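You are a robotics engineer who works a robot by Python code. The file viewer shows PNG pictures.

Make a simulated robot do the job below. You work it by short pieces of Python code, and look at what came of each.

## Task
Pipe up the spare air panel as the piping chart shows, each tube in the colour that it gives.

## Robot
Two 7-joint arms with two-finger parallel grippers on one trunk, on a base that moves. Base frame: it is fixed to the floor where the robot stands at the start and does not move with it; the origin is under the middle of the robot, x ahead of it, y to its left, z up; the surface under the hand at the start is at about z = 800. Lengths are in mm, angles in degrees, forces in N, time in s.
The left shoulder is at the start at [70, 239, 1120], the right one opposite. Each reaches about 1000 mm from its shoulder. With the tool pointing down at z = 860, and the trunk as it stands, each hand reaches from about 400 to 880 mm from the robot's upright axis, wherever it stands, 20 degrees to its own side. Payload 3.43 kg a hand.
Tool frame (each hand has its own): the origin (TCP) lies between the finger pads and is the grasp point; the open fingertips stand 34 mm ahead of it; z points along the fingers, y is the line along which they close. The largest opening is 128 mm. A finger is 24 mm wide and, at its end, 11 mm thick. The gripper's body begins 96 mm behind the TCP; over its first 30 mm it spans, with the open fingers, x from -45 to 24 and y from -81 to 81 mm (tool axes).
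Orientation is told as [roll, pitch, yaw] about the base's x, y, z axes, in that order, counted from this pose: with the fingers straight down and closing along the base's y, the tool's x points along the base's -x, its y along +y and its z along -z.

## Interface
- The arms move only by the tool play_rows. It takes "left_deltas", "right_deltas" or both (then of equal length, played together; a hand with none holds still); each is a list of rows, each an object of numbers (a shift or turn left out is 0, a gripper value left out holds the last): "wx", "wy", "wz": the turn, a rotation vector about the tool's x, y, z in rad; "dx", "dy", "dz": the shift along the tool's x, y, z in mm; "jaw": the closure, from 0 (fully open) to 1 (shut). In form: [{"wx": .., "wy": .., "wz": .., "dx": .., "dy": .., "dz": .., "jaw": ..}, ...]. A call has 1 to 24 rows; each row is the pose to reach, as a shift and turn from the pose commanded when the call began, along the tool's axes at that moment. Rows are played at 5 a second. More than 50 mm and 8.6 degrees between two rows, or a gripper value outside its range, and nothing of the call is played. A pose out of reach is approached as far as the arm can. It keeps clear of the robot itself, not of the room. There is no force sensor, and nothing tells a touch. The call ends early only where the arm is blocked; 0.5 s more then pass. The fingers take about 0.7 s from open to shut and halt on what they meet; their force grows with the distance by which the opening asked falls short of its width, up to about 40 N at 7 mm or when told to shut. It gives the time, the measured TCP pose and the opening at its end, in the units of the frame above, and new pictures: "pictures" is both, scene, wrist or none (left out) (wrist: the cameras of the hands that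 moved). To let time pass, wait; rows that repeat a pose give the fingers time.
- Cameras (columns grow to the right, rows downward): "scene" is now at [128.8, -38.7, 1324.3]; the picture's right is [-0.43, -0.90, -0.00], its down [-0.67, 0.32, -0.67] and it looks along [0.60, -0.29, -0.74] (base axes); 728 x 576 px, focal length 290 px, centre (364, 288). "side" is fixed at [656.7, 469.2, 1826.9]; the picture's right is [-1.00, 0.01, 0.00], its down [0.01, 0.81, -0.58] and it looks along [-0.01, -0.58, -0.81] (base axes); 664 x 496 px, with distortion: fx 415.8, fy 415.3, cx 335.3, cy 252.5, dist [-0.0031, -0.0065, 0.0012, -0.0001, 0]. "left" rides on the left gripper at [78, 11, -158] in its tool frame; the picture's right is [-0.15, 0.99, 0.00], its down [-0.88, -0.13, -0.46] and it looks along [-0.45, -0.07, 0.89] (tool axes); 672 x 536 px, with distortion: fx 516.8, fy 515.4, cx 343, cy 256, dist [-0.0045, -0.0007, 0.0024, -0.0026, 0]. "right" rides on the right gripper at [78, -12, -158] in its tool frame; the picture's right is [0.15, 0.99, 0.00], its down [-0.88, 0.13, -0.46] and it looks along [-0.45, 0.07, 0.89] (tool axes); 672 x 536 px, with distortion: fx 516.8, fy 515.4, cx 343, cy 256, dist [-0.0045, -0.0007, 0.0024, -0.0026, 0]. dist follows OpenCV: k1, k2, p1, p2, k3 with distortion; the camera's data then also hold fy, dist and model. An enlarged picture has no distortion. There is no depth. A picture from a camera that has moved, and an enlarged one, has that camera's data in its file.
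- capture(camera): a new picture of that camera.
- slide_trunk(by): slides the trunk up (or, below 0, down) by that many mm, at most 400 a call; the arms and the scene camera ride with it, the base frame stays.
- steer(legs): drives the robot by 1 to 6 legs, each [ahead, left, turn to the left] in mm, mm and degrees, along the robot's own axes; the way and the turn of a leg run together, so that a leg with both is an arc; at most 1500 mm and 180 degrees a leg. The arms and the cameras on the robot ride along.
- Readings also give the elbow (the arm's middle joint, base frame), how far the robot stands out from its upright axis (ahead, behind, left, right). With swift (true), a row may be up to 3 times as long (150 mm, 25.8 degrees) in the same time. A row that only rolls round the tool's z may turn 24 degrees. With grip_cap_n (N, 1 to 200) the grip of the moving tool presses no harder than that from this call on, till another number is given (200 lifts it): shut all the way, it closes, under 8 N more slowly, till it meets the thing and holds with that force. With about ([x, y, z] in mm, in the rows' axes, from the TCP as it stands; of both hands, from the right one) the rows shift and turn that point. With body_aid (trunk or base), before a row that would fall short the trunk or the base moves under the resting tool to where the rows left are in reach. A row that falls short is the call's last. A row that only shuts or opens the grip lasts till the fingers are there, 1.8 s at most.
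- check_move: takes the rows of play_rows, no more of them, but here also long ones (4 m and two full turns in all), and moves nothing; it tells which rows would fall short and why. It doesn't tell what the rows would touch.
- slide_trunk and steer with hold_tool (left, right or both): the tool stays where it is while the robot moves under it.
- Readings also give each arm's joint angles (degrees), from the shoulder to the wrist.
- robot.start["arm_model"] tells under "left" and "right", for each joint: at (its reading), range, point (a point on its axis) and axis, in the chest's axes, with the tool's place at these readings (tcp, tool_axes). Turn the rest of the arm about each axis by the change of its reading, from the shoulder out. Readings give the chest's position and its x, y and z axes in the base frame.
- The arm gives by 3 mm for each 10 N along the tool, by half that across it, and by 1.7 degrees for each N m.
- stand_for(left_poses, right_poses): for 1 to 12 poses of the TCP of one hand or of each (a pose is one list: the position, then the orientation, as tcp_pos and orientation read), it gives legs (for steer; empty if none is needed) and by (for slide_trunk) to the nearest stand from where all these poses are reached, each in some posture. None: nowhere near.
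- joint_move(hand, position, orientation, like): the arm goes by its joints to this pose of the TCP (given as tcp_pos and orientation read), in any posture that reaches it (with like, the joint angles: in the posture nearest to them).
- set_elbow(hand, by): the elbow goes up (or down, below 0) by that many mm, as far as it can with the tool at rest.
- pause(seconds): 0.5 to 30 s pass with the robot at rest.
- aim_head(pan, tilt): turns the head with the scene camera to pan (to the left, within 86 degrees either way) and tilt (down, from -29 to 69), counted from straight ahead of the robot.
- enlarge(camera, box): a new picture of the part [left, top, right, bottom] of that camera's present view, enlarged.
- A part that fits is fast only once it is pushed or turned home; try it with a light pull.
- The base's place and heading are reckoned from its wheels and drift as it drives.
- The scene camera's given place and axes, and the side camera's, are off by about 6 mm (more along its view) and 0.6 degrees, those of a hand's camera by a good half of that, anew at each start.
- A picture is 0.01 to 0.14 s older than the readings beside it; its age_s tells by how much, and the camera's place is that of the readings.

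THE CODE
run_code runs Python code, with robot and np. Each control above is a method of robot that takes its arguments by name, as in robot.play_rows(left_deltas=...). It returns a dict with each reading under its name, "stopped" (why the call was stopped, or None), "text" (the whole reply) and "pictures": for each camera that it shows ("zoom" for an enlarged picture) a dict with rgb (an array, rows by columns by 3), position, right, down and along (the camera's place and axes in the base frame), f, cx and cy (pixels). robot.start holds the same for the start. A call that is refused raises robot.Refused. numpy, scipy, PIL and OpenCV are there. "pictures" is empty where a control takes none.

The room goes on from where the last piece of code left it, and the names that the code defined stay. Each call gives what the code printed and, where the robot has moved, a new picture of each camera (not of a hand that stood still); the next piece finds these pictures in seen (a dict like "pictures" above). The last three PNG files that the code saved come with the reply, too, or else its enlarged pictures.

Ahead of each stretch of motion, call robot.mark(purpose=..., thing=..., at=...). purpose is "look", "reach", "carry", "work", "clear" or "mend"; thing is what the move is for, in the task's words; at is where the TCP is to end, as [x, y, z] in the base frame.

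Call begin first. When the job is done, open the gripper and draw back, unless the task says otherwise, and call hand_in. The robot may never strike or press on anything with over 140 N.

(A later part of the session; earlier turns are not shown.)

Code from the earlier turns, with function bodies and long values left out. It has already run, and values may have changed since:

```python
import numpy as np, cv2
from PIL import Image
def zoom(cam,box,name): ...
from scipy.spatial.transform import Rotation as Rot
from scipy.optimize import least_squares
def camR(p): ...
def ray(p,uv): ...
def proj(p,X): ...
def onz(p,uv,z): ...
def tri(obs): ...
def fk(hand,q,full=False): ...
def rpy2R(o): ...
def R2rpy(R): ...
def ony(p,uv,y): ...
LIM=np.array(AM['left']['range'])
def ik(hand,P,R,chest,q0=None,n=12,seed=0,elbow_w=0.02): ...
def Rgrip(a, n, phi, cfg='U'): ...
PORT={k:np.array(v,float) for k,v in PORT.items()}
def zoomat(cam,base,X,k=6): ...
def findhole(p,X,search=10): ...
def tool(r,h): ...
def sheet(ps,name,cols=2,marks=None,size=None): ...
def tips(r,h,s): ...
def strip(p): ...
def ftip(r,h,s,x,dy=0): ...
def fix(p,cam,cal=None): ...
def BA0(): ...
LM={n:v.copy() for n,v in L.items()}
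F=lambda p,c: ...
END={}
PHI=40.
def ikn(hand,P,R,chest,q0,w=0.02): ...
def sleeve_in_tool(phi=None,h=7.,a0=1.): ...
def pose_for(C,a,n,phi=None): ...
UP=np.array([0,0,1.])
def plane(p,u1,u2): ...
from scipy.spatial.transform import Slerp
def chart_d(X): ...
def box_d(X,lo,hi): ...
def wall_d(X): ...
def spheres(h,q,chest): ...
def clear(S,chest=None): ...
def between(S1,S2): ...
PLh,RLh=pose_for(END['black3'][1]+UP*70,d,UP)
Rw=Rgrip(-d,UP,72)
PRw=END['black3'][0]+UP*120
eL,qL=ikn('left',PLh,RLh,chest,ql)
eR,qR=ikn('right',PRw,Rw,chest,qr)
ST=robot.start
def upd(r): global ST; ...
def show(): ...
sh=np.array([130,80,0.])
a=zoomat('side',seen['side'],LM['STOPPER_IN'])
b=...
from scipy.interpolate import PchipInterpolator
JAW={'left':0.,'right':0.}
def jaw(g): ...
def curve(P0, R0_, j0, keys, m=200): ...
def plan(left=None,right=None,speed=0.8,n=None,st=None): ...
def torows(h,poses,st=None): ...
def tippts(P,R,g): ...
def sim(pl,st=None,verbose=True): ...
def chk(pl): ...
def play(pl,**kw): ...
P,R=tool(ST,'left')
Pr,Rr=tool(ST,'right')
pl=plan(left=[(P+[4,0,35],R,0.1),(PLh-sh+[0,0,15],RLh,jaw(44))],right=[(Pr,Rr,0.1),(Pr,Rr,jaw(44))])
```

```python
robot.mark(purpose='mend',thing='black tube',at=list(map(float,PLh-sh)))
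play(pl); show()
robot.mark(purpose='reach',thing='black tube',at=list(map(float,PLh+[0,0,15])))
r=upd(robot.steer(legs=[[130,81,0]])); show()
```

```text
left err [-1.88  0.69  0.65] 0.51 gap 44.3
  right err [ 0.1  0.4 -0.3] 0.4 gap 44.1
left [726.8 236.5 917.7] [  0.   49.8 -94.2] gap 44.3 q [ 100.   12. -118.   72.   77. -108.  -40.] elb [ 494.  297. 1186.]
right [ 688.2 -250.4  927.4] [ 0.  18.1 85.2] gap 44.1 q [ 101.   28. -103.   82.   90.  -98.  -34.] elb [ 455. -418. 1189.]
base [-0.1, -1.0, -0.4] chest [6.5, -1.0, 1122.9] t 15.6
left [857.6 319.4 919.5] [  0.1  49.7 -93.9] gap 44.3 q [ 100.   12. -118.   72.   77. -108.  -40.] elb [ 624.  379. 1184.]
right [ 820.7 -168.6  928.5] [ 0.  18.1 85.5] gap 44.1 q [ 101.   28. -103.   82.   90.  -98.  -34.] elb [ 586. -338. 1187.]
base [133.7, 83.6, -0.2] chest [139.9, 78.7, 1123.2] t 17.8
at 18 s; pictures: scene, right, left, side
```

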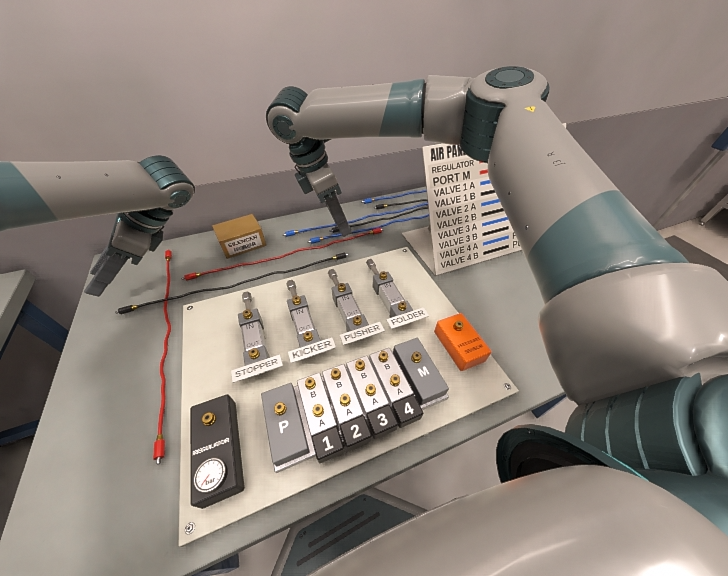

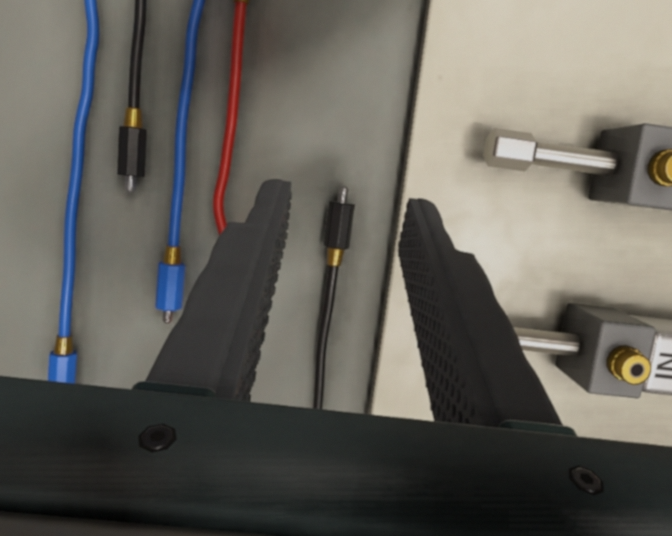

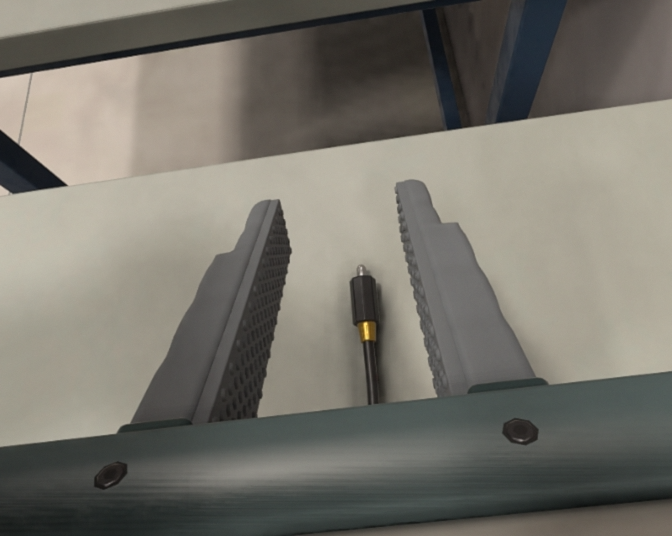

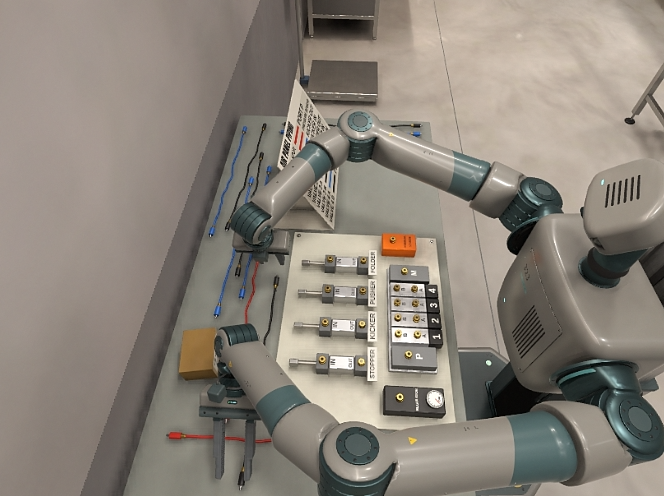

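```python
ODO=np.zeros(3); OC=np.array([550,-50,0.])
def odoR(o=None): return Rot.from_euler('z',(ODO if o is None else o)[2],degrees=True).as_matrix()
def W(X,o=None):
    o=ODO if o is None else o; return (np.array(X,float)-OC)@odoR(o).T+OC+[o[0],o[1],0]
def Winv(X): return (np.array(X,float)-OC-[ODO[0],ODO[1],0])@odoR()+OC
def cfix(p,cam):
    q=fix(p,cam)
    if cam=='side':
        q['position']=W(q['position'])
        for k in('right','down','along'): q[k]=odoR()@q[k]
    return q
def cap(cam): return robot.capture(camera=cam)['pictures'][cam]
def Z(cam,X,k=6,base=None):
    b=cfix(base or cap(cam),cam); raw=zoomat(cam,b,X,k); q=cfix(raw,cam); q['raw']=strip(raw); q['cam']=cam; return q
DONE=set(); EPO=[]
def localize(names=None,cam='scene',apply=True):
    global ODO
    b=cap(cam); bb=cfix(b,cam); ob=[]
    for n in (names or [n for n in PORT if n not in DONE]):
        X=W(LM[n]); u=proj(bb,X); H_,W_=b['rgb'].shape[:2]
        if not(10<u[0]<W_-10 and 10<u[1]<H_-10): continue
        p=Z(cam,X,base=b); f=findhole(p,X,14)
        if f is not None: ob.append((n,p,f[1]))
    A=np.array([LM[n] for n,p,u in ob]); B=np.array([onz(p,u,LM[n][2]) for n,p,u in ob])
    s=least_squares(lambda o:(W(A,o)-B)[:,:2].ravel(),ODO,loss='soft_l1',f_scale=.4)
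    print('odo',s.x,'n',len(ob),'res',np.abs(s.fun).max().round(2),np.median(np.abs(s.fun)).round(2))
    if apply: ODO=s.x
    EPO.append((cam,dict(ST),[(n,p['raw'],u) for n,p,u in ob]))
    return ob
ob=localize()
pL=Z('left',W(END['black3'][1])); pR=Z('right',W(END['black3'][0])); sL=Z('scene',W(END['black3'][1])); sR=Z('scene',W(END['black3'][0]))
sheet([pL,pR,sL,sR],'a.png',2,[W(END['black3'][1]),W(END['black3'][0]),W(END['black3'][1]),W(END['black3'][0])])
```

```text
odo [1.06 2.28 0.08] n 20 res 9.54 0.04
at 18 s; pictures: a.png
```

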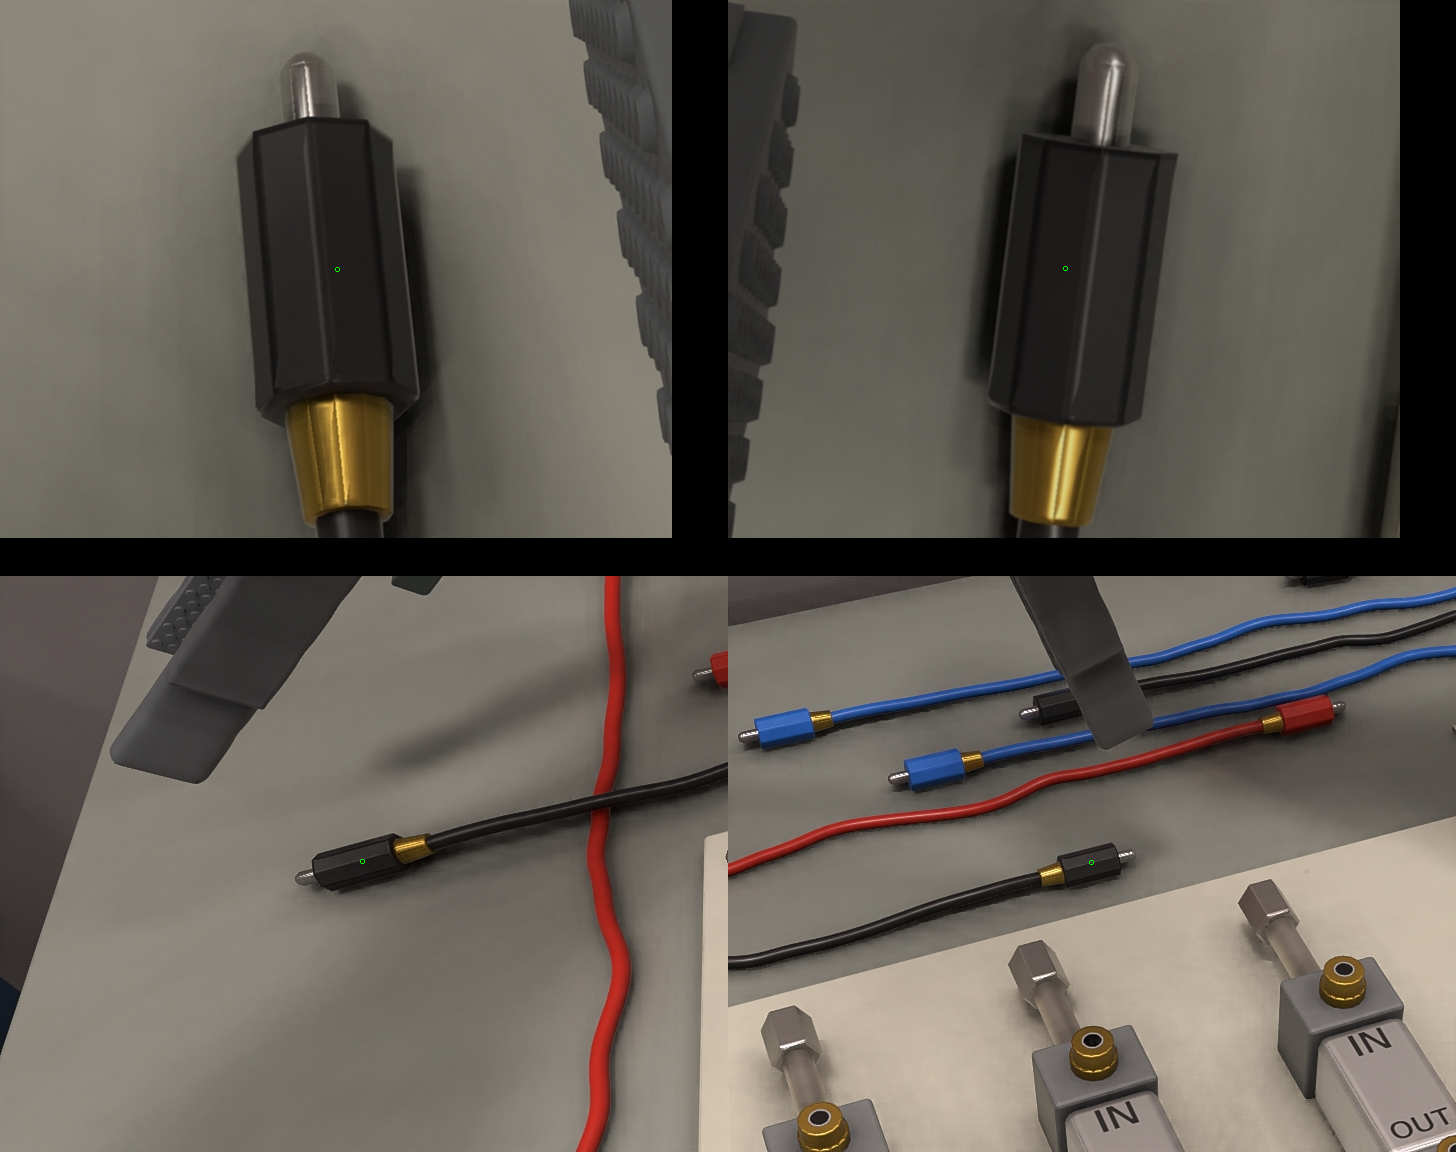

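```python
for n,p,u in ob:
    e=onz(p,u,LM[n][2])-W(LM[n])
    if np.abs(e).max()>.3: print(n,e)
hL,e1=tri([(pL,(307,80)),(sL,(303,302))]); fL,e2=tri([(pL,(348,520)),(sL,(430,268))]); print(hL,fL,e1,e2,np.linalg.norm(hL-fL))
hR,e1=tri([(pR,(381,70)),(sR,(401,279))]); fR,e2=tri([(pR,(323,520)),(sR,(313,302))]); print(hR,fR,e1,e2,np.linalg.norm(hR-fR))
for u in [(382,42),(372,143),(335,418),(323,520),(288,133),(450,154),(346,110),(406,115),(283,425),(384,430),(289,530),(352,533)]: print(u,onz(pR,u,807.5))
vL=Z('side',hL); vR=Z('side',hR); sheet([vL,vR],'a.png',2,[[hL,fL],[hR,fR]])
```

```text
REG [-9.54 -1.96  0.  ]
[861.33 356.75 808.23] [857.45 314.37 809.75] [0.1, 0.1] [0.1, 0.1] 42.58254722521898
[ 817.34 -186.66  807.69] [ 820.26 -144.6   807.76] [0.8, 0.8] [0.1, 0.1] 42.16768252466751
(382, 42) [ 817.09 -189.94  807.5 ]
(372, 143) [ 817.5  -180.56  807.5 ]
(335, 418) [ 819.58 -154.5   807.5 ]
(323, 520) [ 820.2  -144.65  807.5 ]
(288, 133) [ 825.37 -181.08  807.5 ]
(450, 154) [ 810.16 -179.92  807.5 ]
(346, 110) [ 820.09 -183.49  807.5 ]
(406, 115) [ 814.48 -183.33  807.5 ]
(283, 425) [ 824.46 -153.59  807.5 ]
(384, 430) [ 814.88 -153.57  807.5 ]
(289, 530) [ 823.38 -143.53  807.5 ]
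(352, 533) [ 817.38 -143.52  807.5 ]
at 18 s; pictures: a.png
```

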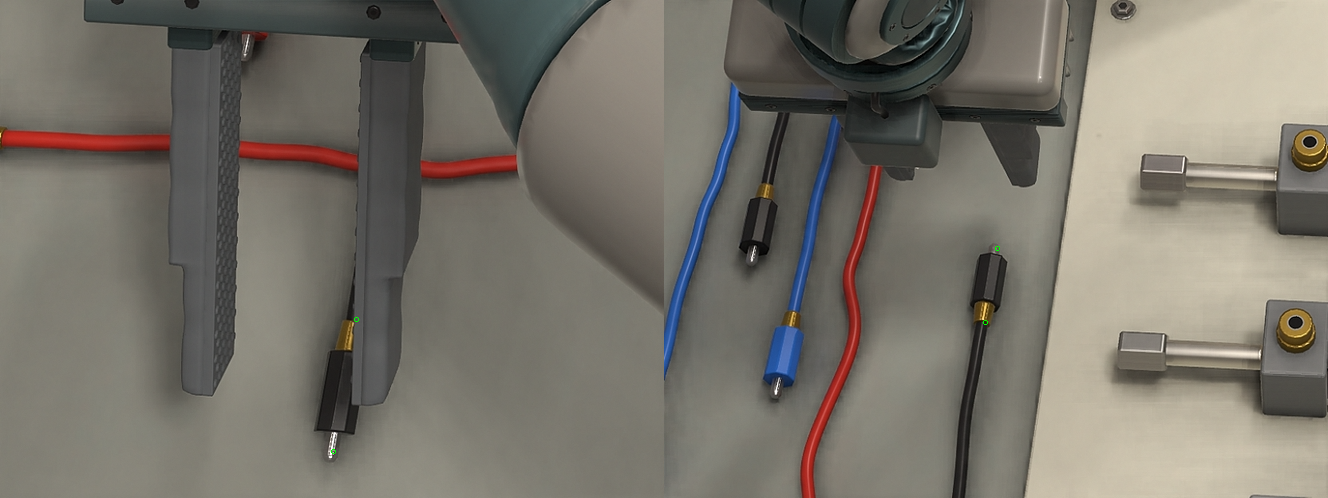

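```python
def unit(v): v=np.array(v,float); return v/np.linalg.norm(v)
def L3(v): return [round(float(x),1) for x in v]
GR={}
def grasp(h,C,a,thing,phi=None,gap=30,via=None,tol=0.9):
    P,R=pose_for(C,a,UP,phi); GR[h]=dict(phi=phi or PHI,C=np.array(C),a=unit(a))
    robot.mark(purpose='reach',thing=thing,at=L3(P))
    keys=(via or [])+[(P+UP*22,R,jaw(gap)),(P,R,jaw(gap))]
    pl=plan(**{h:keys},speed=.6); pl[h].append(pl[h][-1]); sim(pl); play(pl)
    Pm,Rm=tool(ST,h); s,_=sleeve_in_tool(phi); e=(Pm+Rm@s)-C
    rows=[(Pm,Rm,1.)]
    if np.linalg.norm(e)>tol:
        print('  correcting',e); rows=[(Pm-e,Rm,jaw(gap-6)),(Pm-e,Rm,1.)]
    play({h:rows})
    Pm,Rm=tool(ST,h); GR[h]['s']=Rm.T@(C-Pm); GR[h]['ax']=Rm.T@unit(a); print('  in tool',GR[h]['s'],GR[h]['ax'],'nominal',*sleeve_in_tool(phi))
aL=unit(hL-fL); CL=hL-19.7*aL
grasp('left',CL,aL,'black tube')
a=Z('left',CL); b=Z('scene',CL); sheet([a,b],'a.png',2,[[hL,fL],[hL,fL]]); show()
```

```text
sim left 6 {'lim': (7.0, 0), 'tipz': (802.0, 4), 'panel': (6.0, 4)} [  93.   10. -121.   68.   75. -102.  -38.]
 sim both 6 {} 
  left err [-0.65  0.65  0.25] 0.24 gap 30.3
  correcting [-0.56  0.7   0.29]
  left err [ 1.54  0.7  -0.31] 0.31 gap 13.1
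  in tool [-6.22 -1.35 29.46] [0.64 0.   0.77] nominal [-5.99  0.   30.27] [0.64 0.   0.77]
left [859.3 319.4 833.3] [  0.   47.9 -95.1] gap 13.1 q [  92.   12. -119.   69.   73. -102.  -38.] elb [ 631.  375. 1130.]
right [ 821.1 -168.6  928.1] [ 0.1 18.1 85.5] gap 44.1 q [ 100.   28. -104.   82.   90.  -98.  -34.] elb [ 589. -338. 1192.]
base [133.6, 83.6, -0.2] chest [138.2, 80.0, 1129.7] t 21.0
at 21 s; pictures: scene, left, side, a.png
```

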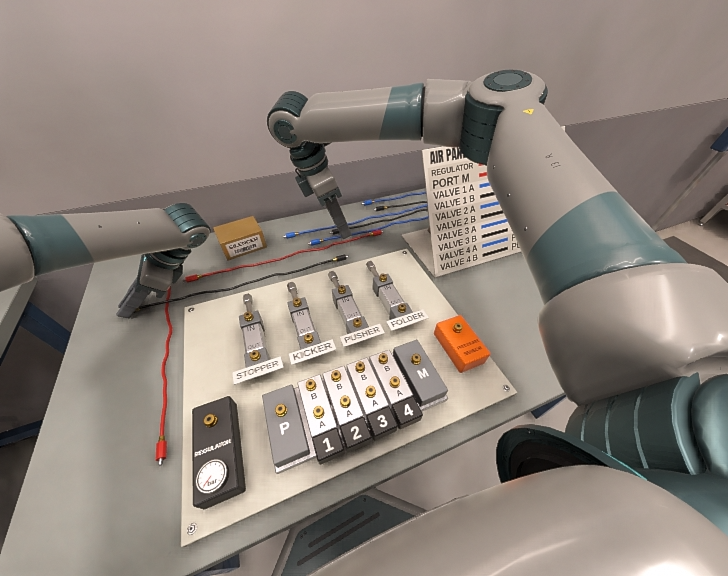

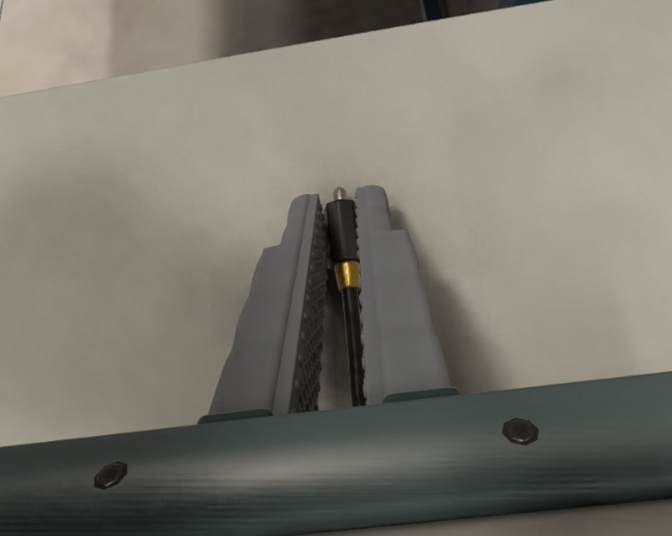

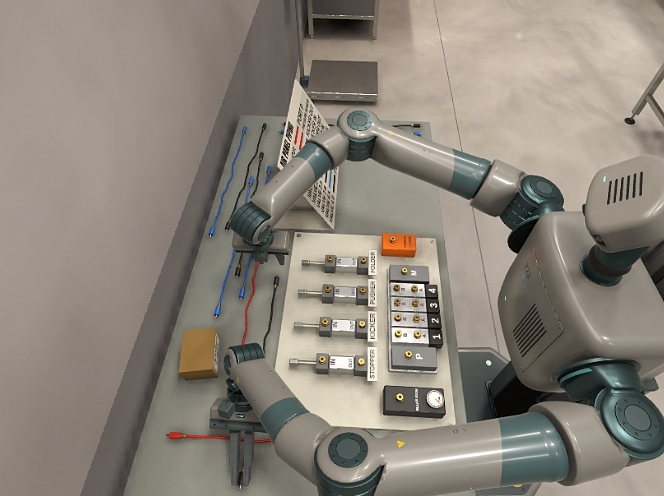

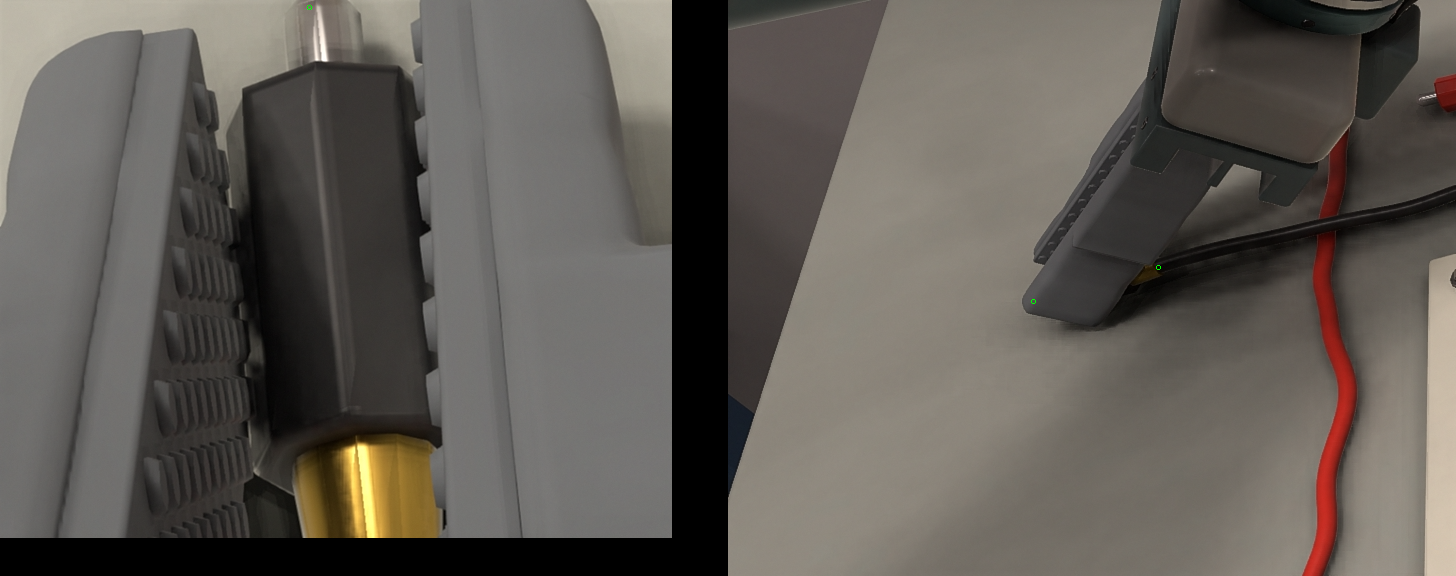

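```python
def held(h,C,dh,beta):
    # pose with the held sleeve at C; dh: horizontal heading (tip direction at beta=0, lean side at beta=90)
    dh=unit([dh[0],dh[1],0]); b=np.radians(beta); a=np.cos(b)*dh-np.sin(b)*UP; n=np.cos(b)*UP+np.sin(b)*dh
    return pose_for(C,a,n,GR[h]['phi'])
aR=unit(hR-fR); aR[2]=0; CR=hR-19.7*aR
PRh,RRh=pose_for(CR+UP*45,aR,UP)
pl=plan(left=[(*held('left',CL+[0,-3,22],aL,14),1),(*held('left',CL+[-3,-35,60],aL,50),1)],right=[(*pose_for(CR+UP*100,aR,UP,64),jaw(40)),(PRh,RRh,jaw(34))]); sim(pl); chk(pl)
robot.mark(purpose='reach',thing='black tube',at=L3(PRh))
play(pl); show()
pR=Z('right',CR,4); sR=Z('scene',CR); sheet([pR,sR],'a.png',2,[[hR,fR],[hR,fR]])
```

```text
sim left 9 {'tipz': (807.1, 0), 'panel': (12.0, 0)} [ 94.  31. -98.  74.  95. -86. -52.]
 sim right 9 {'lim': (7.0, 7), 'tipz': (845.7, 8), 'tip_panel': (19.0, 8), 'panel': (36.0, 8)} [  97.    9. -122.   71.   84. -108.  -29.]
 sim both 9 {} 
 check: every row is in reach
  left err [-0.88  0.99  0.1 ] 0.28 gap 13.2
  right err [ 1.46  0.02 -0.23] 0.27 gap 34.0
left [856.2 309.1 899.3] [ -0.1   0.2 -95.4] gap 13.2 q [ 94.  32. -97.  76.  94. -86. -52.] elb [ 585.  514. 1158.]
right [ 821.5 -147.7  876.5] [-0.1 50.1 86.2] gap 34.0 q [  97.    9. -121.   71.   83. -108.  -29.] elb [ 628. -204. 1169.]
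base [133.6, 83.6, -0.2] chest [140.4, 80.7, 1136.1] t 24.1
at 24 s; pictures: scene, right, left, side, a.png
```

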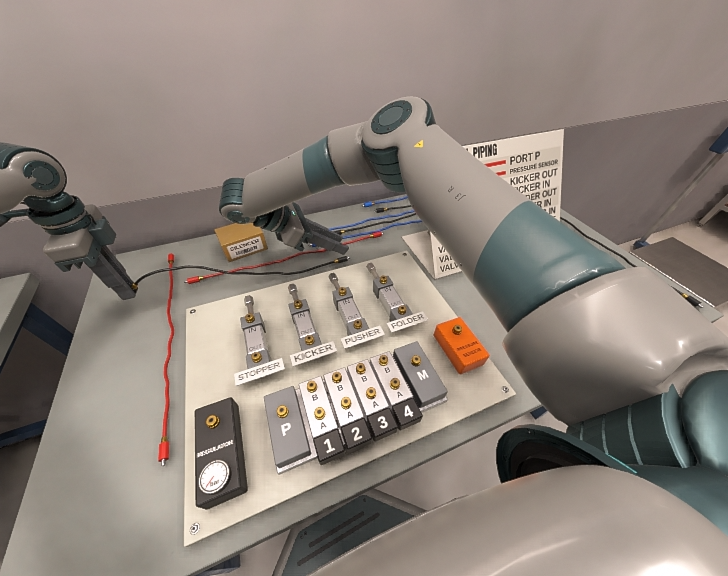

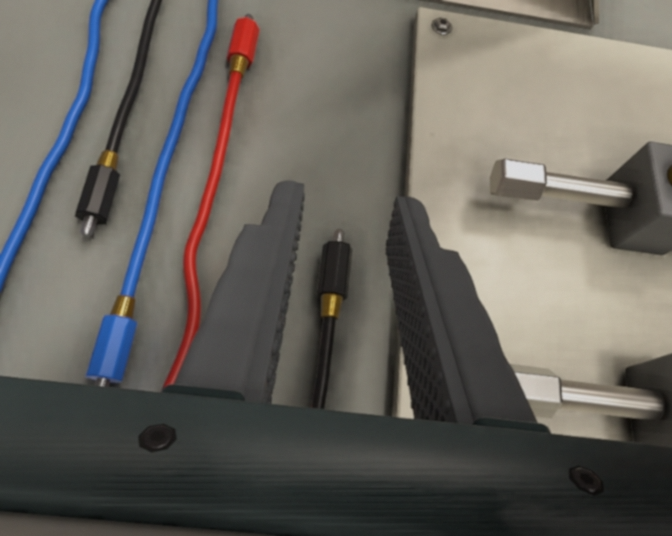

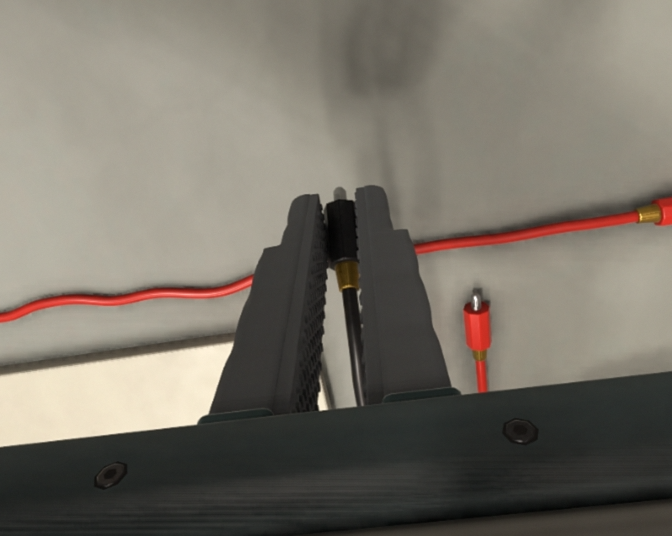

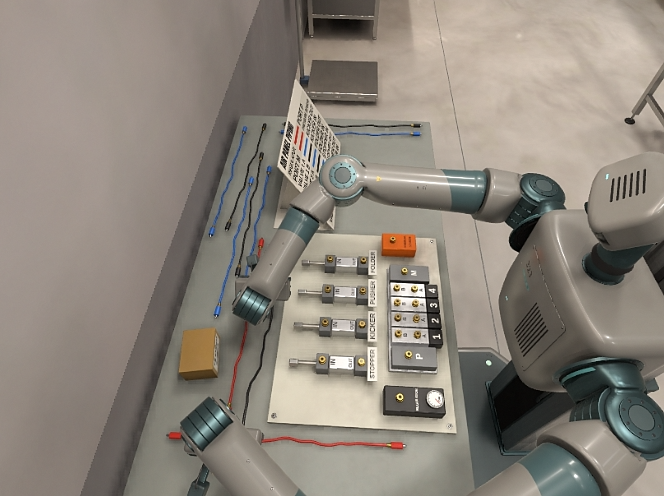

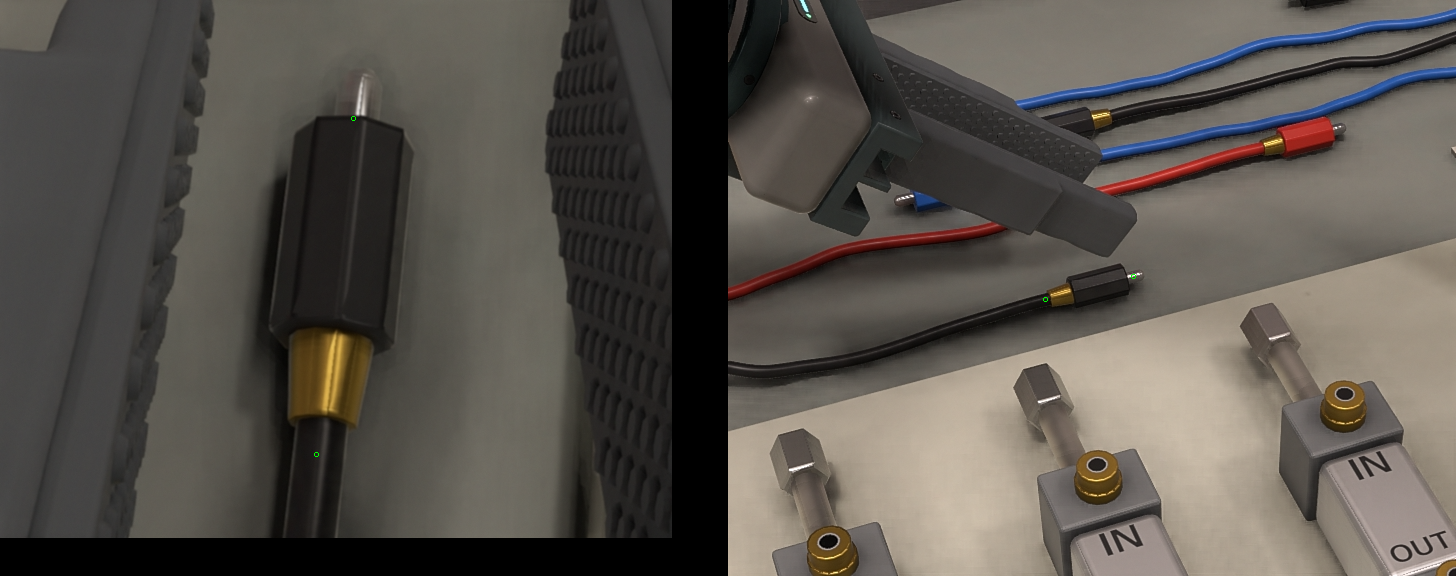

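```python
hR,e1=tri([(pR,(359,89)),(sR,(409,275))]); fR,e2=tri([(pR,(322,424)),(sR,(324,298))]); print(hR,fR,e1,e2,np.linalg.norm(hR-fR))
print('rod top',tri([(cfix(seen['right'],'right'),(524,170)),(sR,(545,321))]), tri([(cfix(seen['right'],'right'),(503,170)),(sR,(532,306))]))
aR=unit(hR-fR); aR[2]=0; CR=(hR+fR)/2+aR*1.65
P,R=pose_for(CR,aR,UP); print(CR,[ (P+R@np.array(v)).round() for v in [(-45,79,-96),(-45,79,-150),(-45,-79,-96),(-24,79,-96)]])
# gripper body outline from the scene zoom of the left hand
print([ (tool(ST,'right')[1].T@(X-tool(ST,'right')[0])).round() for X in []])
P,R=tool(ST,'right'); g=Z('scene',P+R@np.array([0,0,-120]),3.5)
sheet([g],'a.png',1,[[P+R@np.array([x,y,z]) for x in(-45,24) for y in(75,) for z in(-96,-126,-150)]])
```

```text
[ 816.97 -188.95  809.09] [ 819.86 -147.79  808.16] [1.0, 1.0] [0.3, 0.3] 41.27665645360608
rod top (array([ 734.11, -214.59,  840.14]), [0.5, 0.5]) (array([ 744.42, -213.61,  840.31]), [0.4, 0.4])
[ 818.3  -170.01  808.63] [array([748., -43., 860.]), array([751.,  -2., 895.]), array([906., -54., 860.]), array([747., -56., 876.])]
[]
at 24 s; pictures: a.png
```

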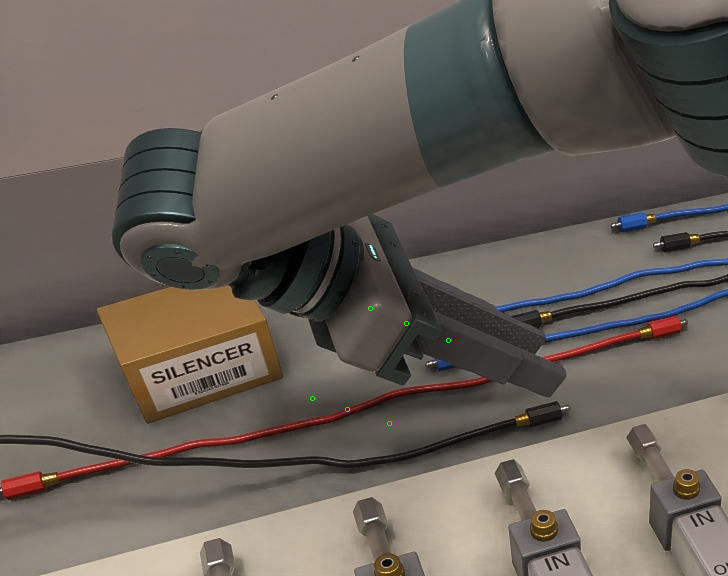

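```python
CR[2]=808.0
grasp('right',CR,aR,'black tube',tol=1.8)
a=Z('right',CR+aR*8,4); sheet([a],'a.png',1,[[hR,fR]])
CL1=np.array([790,190,1010.]); CR1=np.array([770,-70,1010.])
pl=plan(left=[(*held('left',[850,285,910],aL,58),1),(*held('left',CL1,aL,90),1)],right=[(*held('right',CR+[0,6,55],aR,14),1),(*held('right',CR1,aR,90),1)]); sim(pl); chk(pl)
```

```text
sim right 4 {'lim': (7.0, 0), 'tipz': (801.0, 2), 'tip_panel': (21.0, 0), 'box': (48.0, 2), 'table': (56.0, 2), 'panel': (-3.0, 2)} [  93.    9. -123.   69.   82. -105.  -28.]
 sim both 4 {} 
  right err [-0.06  0.43  0.55] 0.41 gap 30.1
  right err [-0.3 -0.2  0.1] 0.49 gap 13.3
  in tool [-6.26 -0.37 30.86] [ 0.65 -0.    0.76] nominal [-5.99  0.   30.27] [0.64 0.   0.77]
 sim left 16 {'tipz': (873.4, 0)} [ 90.  41. -78.  87. 119. -76. -50.]
 sim right 16 {'tipz': (812.5, 0), 'tip_panel': (35.0, 0), 'box': (59.0, 0), 'panel': (9.0, 0)} [ 93.  50. -83.  96. 119. -68. -42.]
 sim both 16 {} 
 check: every row is in reach
at 26 s; pictures: scene, right, side, a.png
```

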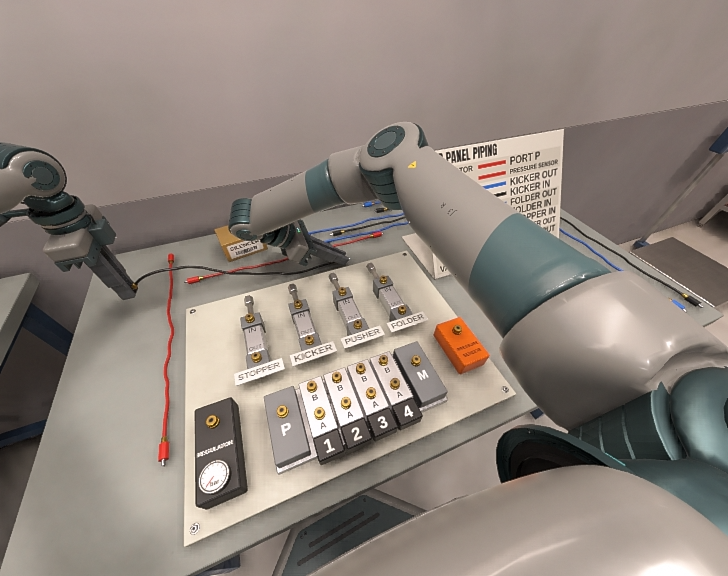

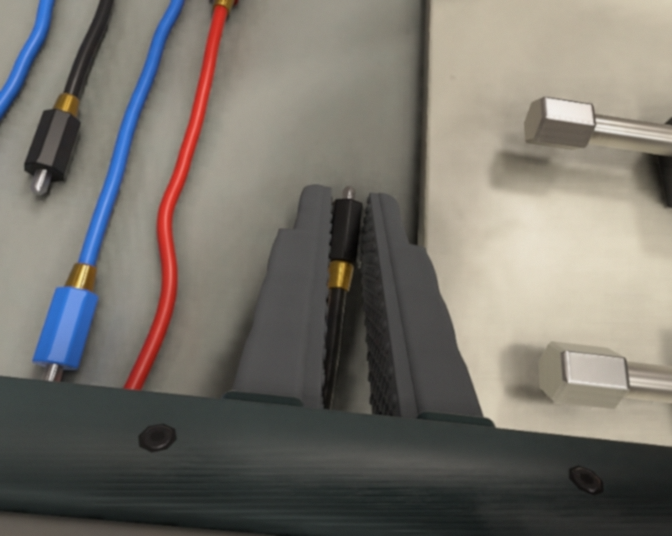

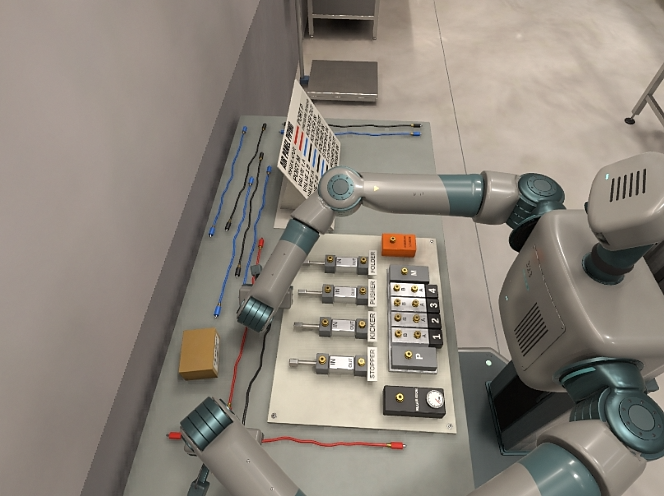

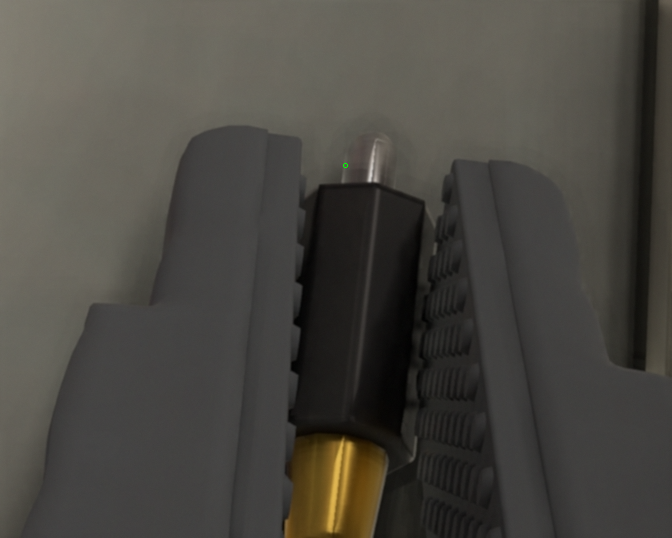

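```python
robot.mark(purpose='carry',thing='black tube',at=L3(pl['left'][-1][0]))
play(pl); show()
```

```text
left err [-1.79 -2.15 -1.33] 0.3 gap 13.1
  right err [ 2.09  1.29 -1.03] 0.32 gap 13.3
left [ 790.4  211.8 1028. ] [  0.2 -40.2 -95.2] gap 13.1 q [ 89.  42. -77.  88. 119. -75. -50.] elb [ 546.  579. 1143.]
right [ 770.4  -92.7 1028.3] [  0.4 -39.9  85.7] gap 13.3 q [ 91.  49. -81.  96. 118. -69. -42.] elb [ 504. -463. 1151.]
base [133.6, 83.6, -0.2] chest [138.0, 78.9, 1139.2] t 30.6
at 31 s; pictures: scene, right, left, side
```

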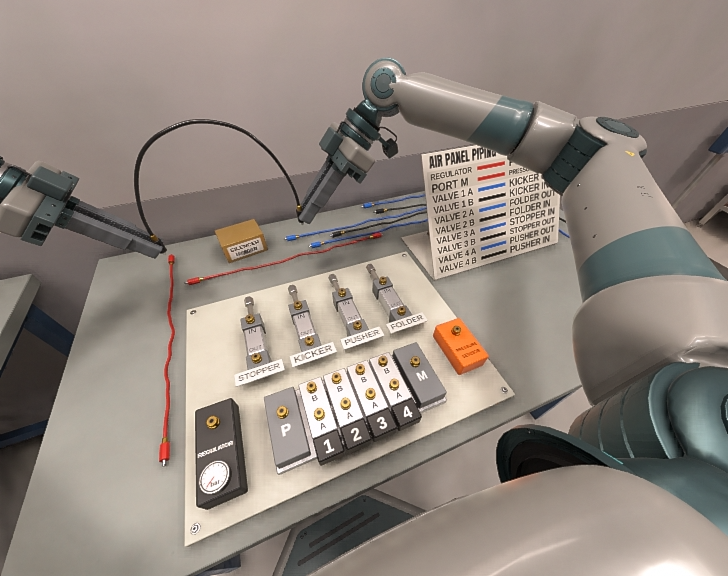

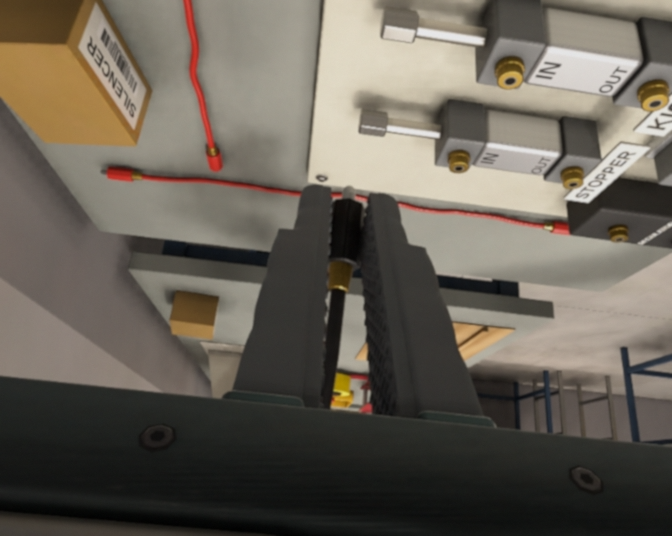

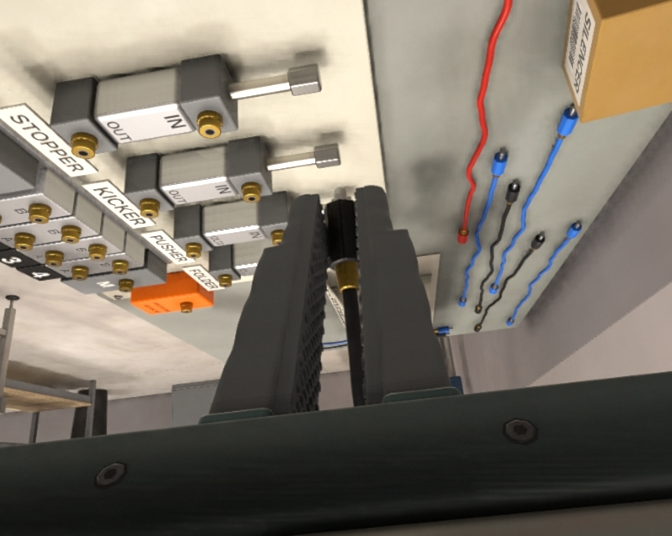

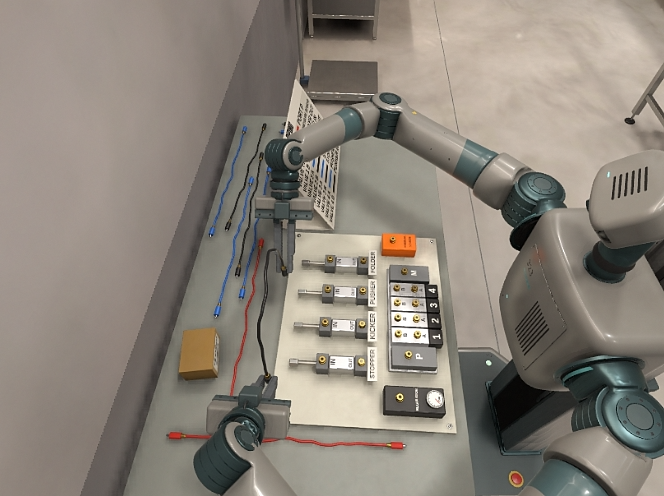

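```python
SHOTS=[]  # (epoch, cam, [(name, raw pose, uv)])
EPOCH=1
def findhole2(p,X,search=4):
    im=p['rgb'].astype(float); u=proj(p,X); dist=np.linalg.norm(X-p['position']); s=p['f']/dist
    ring=proj(p,X+4.0*np.array([[np.cos(t),np.sin(t),0] for t in np.linspace(0,2*np.pi,24,endpoint=False)])); A0=cv2.contourArea(ring.astype(np.float32))
    r,g,b=im[...,0],im[...,1],im[...,2]
    brass=((r-b)>0.40*r)&(r>40)&(g>0.55*r)&(g<0.93*r)
    brass=cv2.morphologyEx(brass.astype(np.uint8),cv2.MORPH_CLOSE,np.ones((3,3)))
    n,lab,st,ce=cv2.connectedComponentsWithStats(1-brass,connectivity=4); best=None
    for i in range(1,n):
        if 0.7<st[i,4]/A0<1.35 and np.linalg.norm(ce[i]-u)<search*s and im[lab==i].mean(1).min()<100:
            d_=np.linalg.norm(ce[i]-u)
            if best is None or d_<best[0]: best=(d_,ce[i],st[i,4]/A0)
    return best
def survey(cam,names=None,search=4,maxd=1500):
    b=cap(cam); bb=cfix(b,cam); ob=[]; H_,W_=b['rgb'].shape[:2]
    for n in (names or [n for n in PORT if n not in DONE]):
        X=W(LM[n])
        if (X-bb['position'])@bb['along']<50 or np.linalg.norm(X-bb['position'])>maxd: continue
        u=proj(bb,X)
        if not(12<u[0]<W_-12 and 12<u[1]<H_-12): continue
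        p=Z(cam,X,base=b); f=findhole2(p,X,search)
        if f is not None: ob.append((n,p['raw'],f[1]))
    if ob: SHOTS.append((EPOCH,cam,ob))
    print(cam,len(ob),{n:tuple(((u-proj(cfix(p,cam),W(LM[n])))*np.linalg.norm(W(LM[n])-p['position'])/p['f']).round(1).tolist()) for n,p,u in ob})
    return ob
for c in('left','right','scene','side'): survey(c)
```

```text
left 15 {'FOLDER_OUT': (-0.2, 1.1), 'PUSHER_OUT': (-0.2, 1.2), 'KICKER_OUT': (-0.2, 1.5), 'KICKER_IN': (-0.5, 1.5), 'STOPPER_OUT': (0.1, 1.8), 'STOPPER_IN': (-0.3, 1.8), 'M': (0.2, 0.9), 'SENSOR': (0.0, 0.8), '1B': (0.1, 1.8), '2B': (0.0, 1.7), '3B': (-0.1, 1.6), '4B': (-0.2, 1.5), '2A': (0.3, 1.7), '3A': (0.1, 1.6), '4A': (0.1, 1.2)}
right 0 {}
scene 20 {'FOLDER_OUT': (0.0, 0.1), 'FOLDER_IN': (0.1, 0.0), 'PUSHER_OUT': (0.0, 0.1), 'PUSHER_IN': (-0.1, 0.0), 'KICKER_OUT': (-0.1, 0.0), 'KICKER_IN': (-0.1, -0.0), 'STOPPER_OUT': (-0.0, -0.0), 'STOPPER_IN': (-0.1, -0.1), 'P': (-0.1, 0.0), 'M': (-0.2, 0.1), 'SENSOR': (-0.2, 0.1), 'REG': (-0.2, 0.1), '1B': (-0.1, 0.1), '2B': (-0.1, 0.1), '3B': (-0.0, 0.1), '4B': (0.1, 0.2), '1A': (-0.0, 0.1), '2A': (-0.0, 0.1), '3A': (-0.1, 0.1), '4A': (-0.1, 0.1)}
side 12 {'FOLDER_OUT': (0.1, -0.0), 'FOLDER_IN': (0.1, -0.0), 'PUSHER_OUT': (-0.0, 0.1), 'PUSHER_IN': (-0.0, -0.1), 'KICKER_IN': (0.1, 0.0), 'STOPPER_IN': (0.1, -0.0), 'M': (-0.1, 0.3), 'SENSOR': (-0.1, 0.3), '1B': (0.2, -0.1), '4B': (0.3, 0.1), '3A': (0.2, 0.2), '4A': (0.1, 0.3)}
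at 31 s; pictures: 229_zoom.png, 230_zoom.png, 231_zoom.png
```

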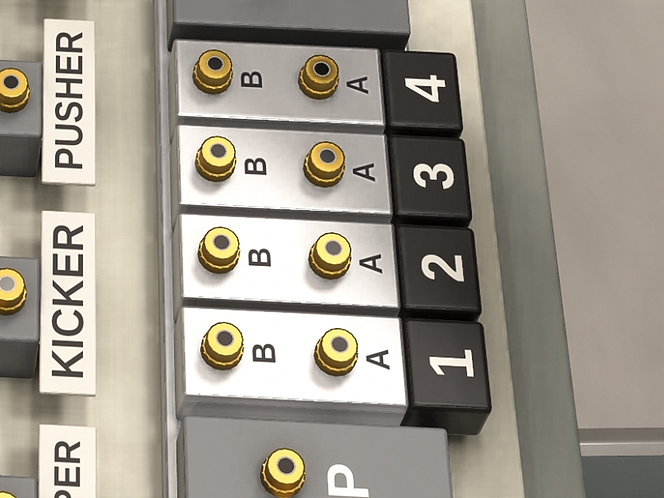

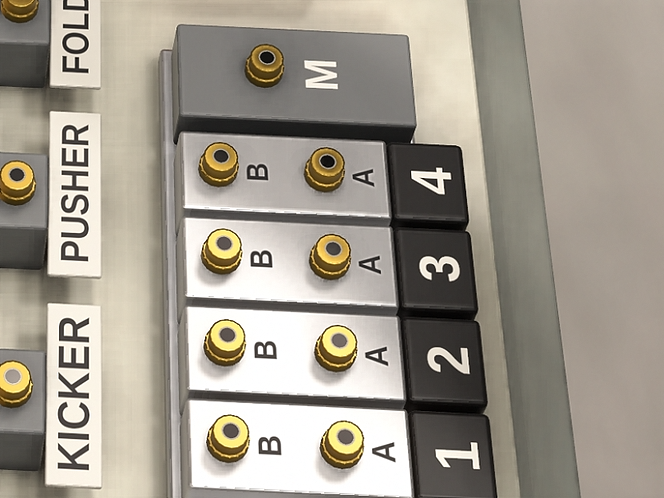

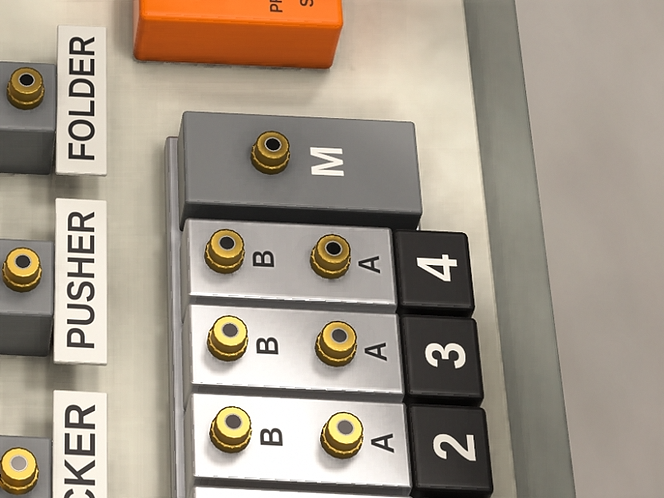

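```python
def nopic(): Image.new('RGB',(8,8)).save('n.png')
def drive(x,y,hd=0.):
    global EPOCH
    bx,by,th=ST['robot x, y, heading']; c,s=np.cos(np.radians(th)),np.sin(np.radians(th)); dx,dy=x-bx,y-by
    r=upd(robot.steer(legs=[[float(c*dx+s*dy),float(-s*dx+c*dy),float(hd-th) if abs(hd-th)>1 else 0.]])); EPOCH+=1
    if r.get('stopped'): raise RuntimeError(r['stopped'])
    print(' base',ST['robot x, y, heading'])
def localize(cam='scene'):
    global ODO
    b=cap(cam); bb=cfix(b,cam); ob=[]; H_,W_=b['rgb'].shape[:2]
    for n in [n for n in PORT if n not in DONE]:
        X=W(LM[n]); u=proj(bb,X)
        if not(10<u[0]<W_-10 and 10<u[1]<H_-10): continue
        p=Z(cam,X,base=b); f=findhole2(p,X,18)
        if f is not None: ob.append((n,p,f[1]))
    if len(ob)==0: print('no ports seen'); return
    A=np.array([LM[n] for n,p,u in ob]); B=np.array([onz(p,u,LM[n][2]) for n,p,u in ob]); o0=ODO.copy()
    s=least_squares(lambda o:np.r_[(W(A,o)-B)[:,:2].ravel(),(o[2]-o0[2])*.3],ODO,loss='soft_l1',f_scale=.4); ODO=s.x
    print(' odo',s.x,'n',len(ob),'res max',np.abs(s.fun).max().round(2),'med',np.median(np.abs(s.fun)).round(2))
    SHOTS.append((EPOCH,cam,[(n,p['raw'],u) for n,p,u in ob]))
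ob=survey('right',search=9)
robot.mark(purpose='carry',thing='black tube',at=L3(np.array(ST['left_tcp_pos'])+[-203,-44,0]))
drive(-70,40); localize(); show()
def hover(h,port,lean,up=12): return held(h,W(LM[port])+UP*(22.5+up),lean,90)
def Cof(h):
    P,R=tool(ST,h); return P+R@sleeve_in_tool(GR[h]['phi'])[0]
print(Cof('left'),Cof('right'))
lnL=(0.08,1); lnR=(-1,-0.1)
pl=plan(left=[(*held('left',[665,80,980],lnL,90),1),(*hover('left','KICKER_IN',lnL,45),1),(*hover('left','KICKER_IN',lnL),1)],
        right=[(*held('right',[505,-60,980],(-.7,-.7),90),1),(*hover('right','1B',lnR,45),1),(*hover('right','1B',lnR),1)]); sim(pl); chk(pl); nopic()
```

```text
right 5 {'KICKER_OUT': (2.7, 3.7), 'KICKER_IN': (3.3, 3.3), 'STOPPER_OUT': (3.0, 3.3), 'STOPPER_IN': (3.3, 3.0), 'REG': (2.9, 3.7)}
 base [-74.8, 33.3, -0.1]
 odo [-1.25  1.71  0.03] n 20 res max 0.15 med 0.04
left [ 581.6  169.2 1027.1] [  0.1 -40.3 -95.1] gap 13.1 q [ 89.  42. -77.  88. 119. -75. -50.] elb [ 336.  533. 1138.]
right [ 559.8 -134.9 1026.8] [  0.5 -39.9  85.7] gap 13.3 q [ 91.  49. -81.  96. 118. -69. -41.] elb [ 299. -509. 1152.]
base [-74.8, 33.3, -0.1] chest [-70.2, 36.0, 1139.3] t 33.0
[ 579.51  145.14 1007.89] [ 561.34 -110.93 1007.43]
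 sim left 15 {'tipz': (883.5, 14), 'tip_panel': (19.0, 14)} [ 81.  15. -78.  57. 111. -71. -59.]
 sim right 15 {'tipz': (883.1, 14), 'tip_panel': (19.0, 14)} [ 87.  20. -95. 131.  45. -98. 104.]
 sim both 15 {} 
 check: every row is in reach
at 33 s; pictures: scene, right, left, side, n.png
```

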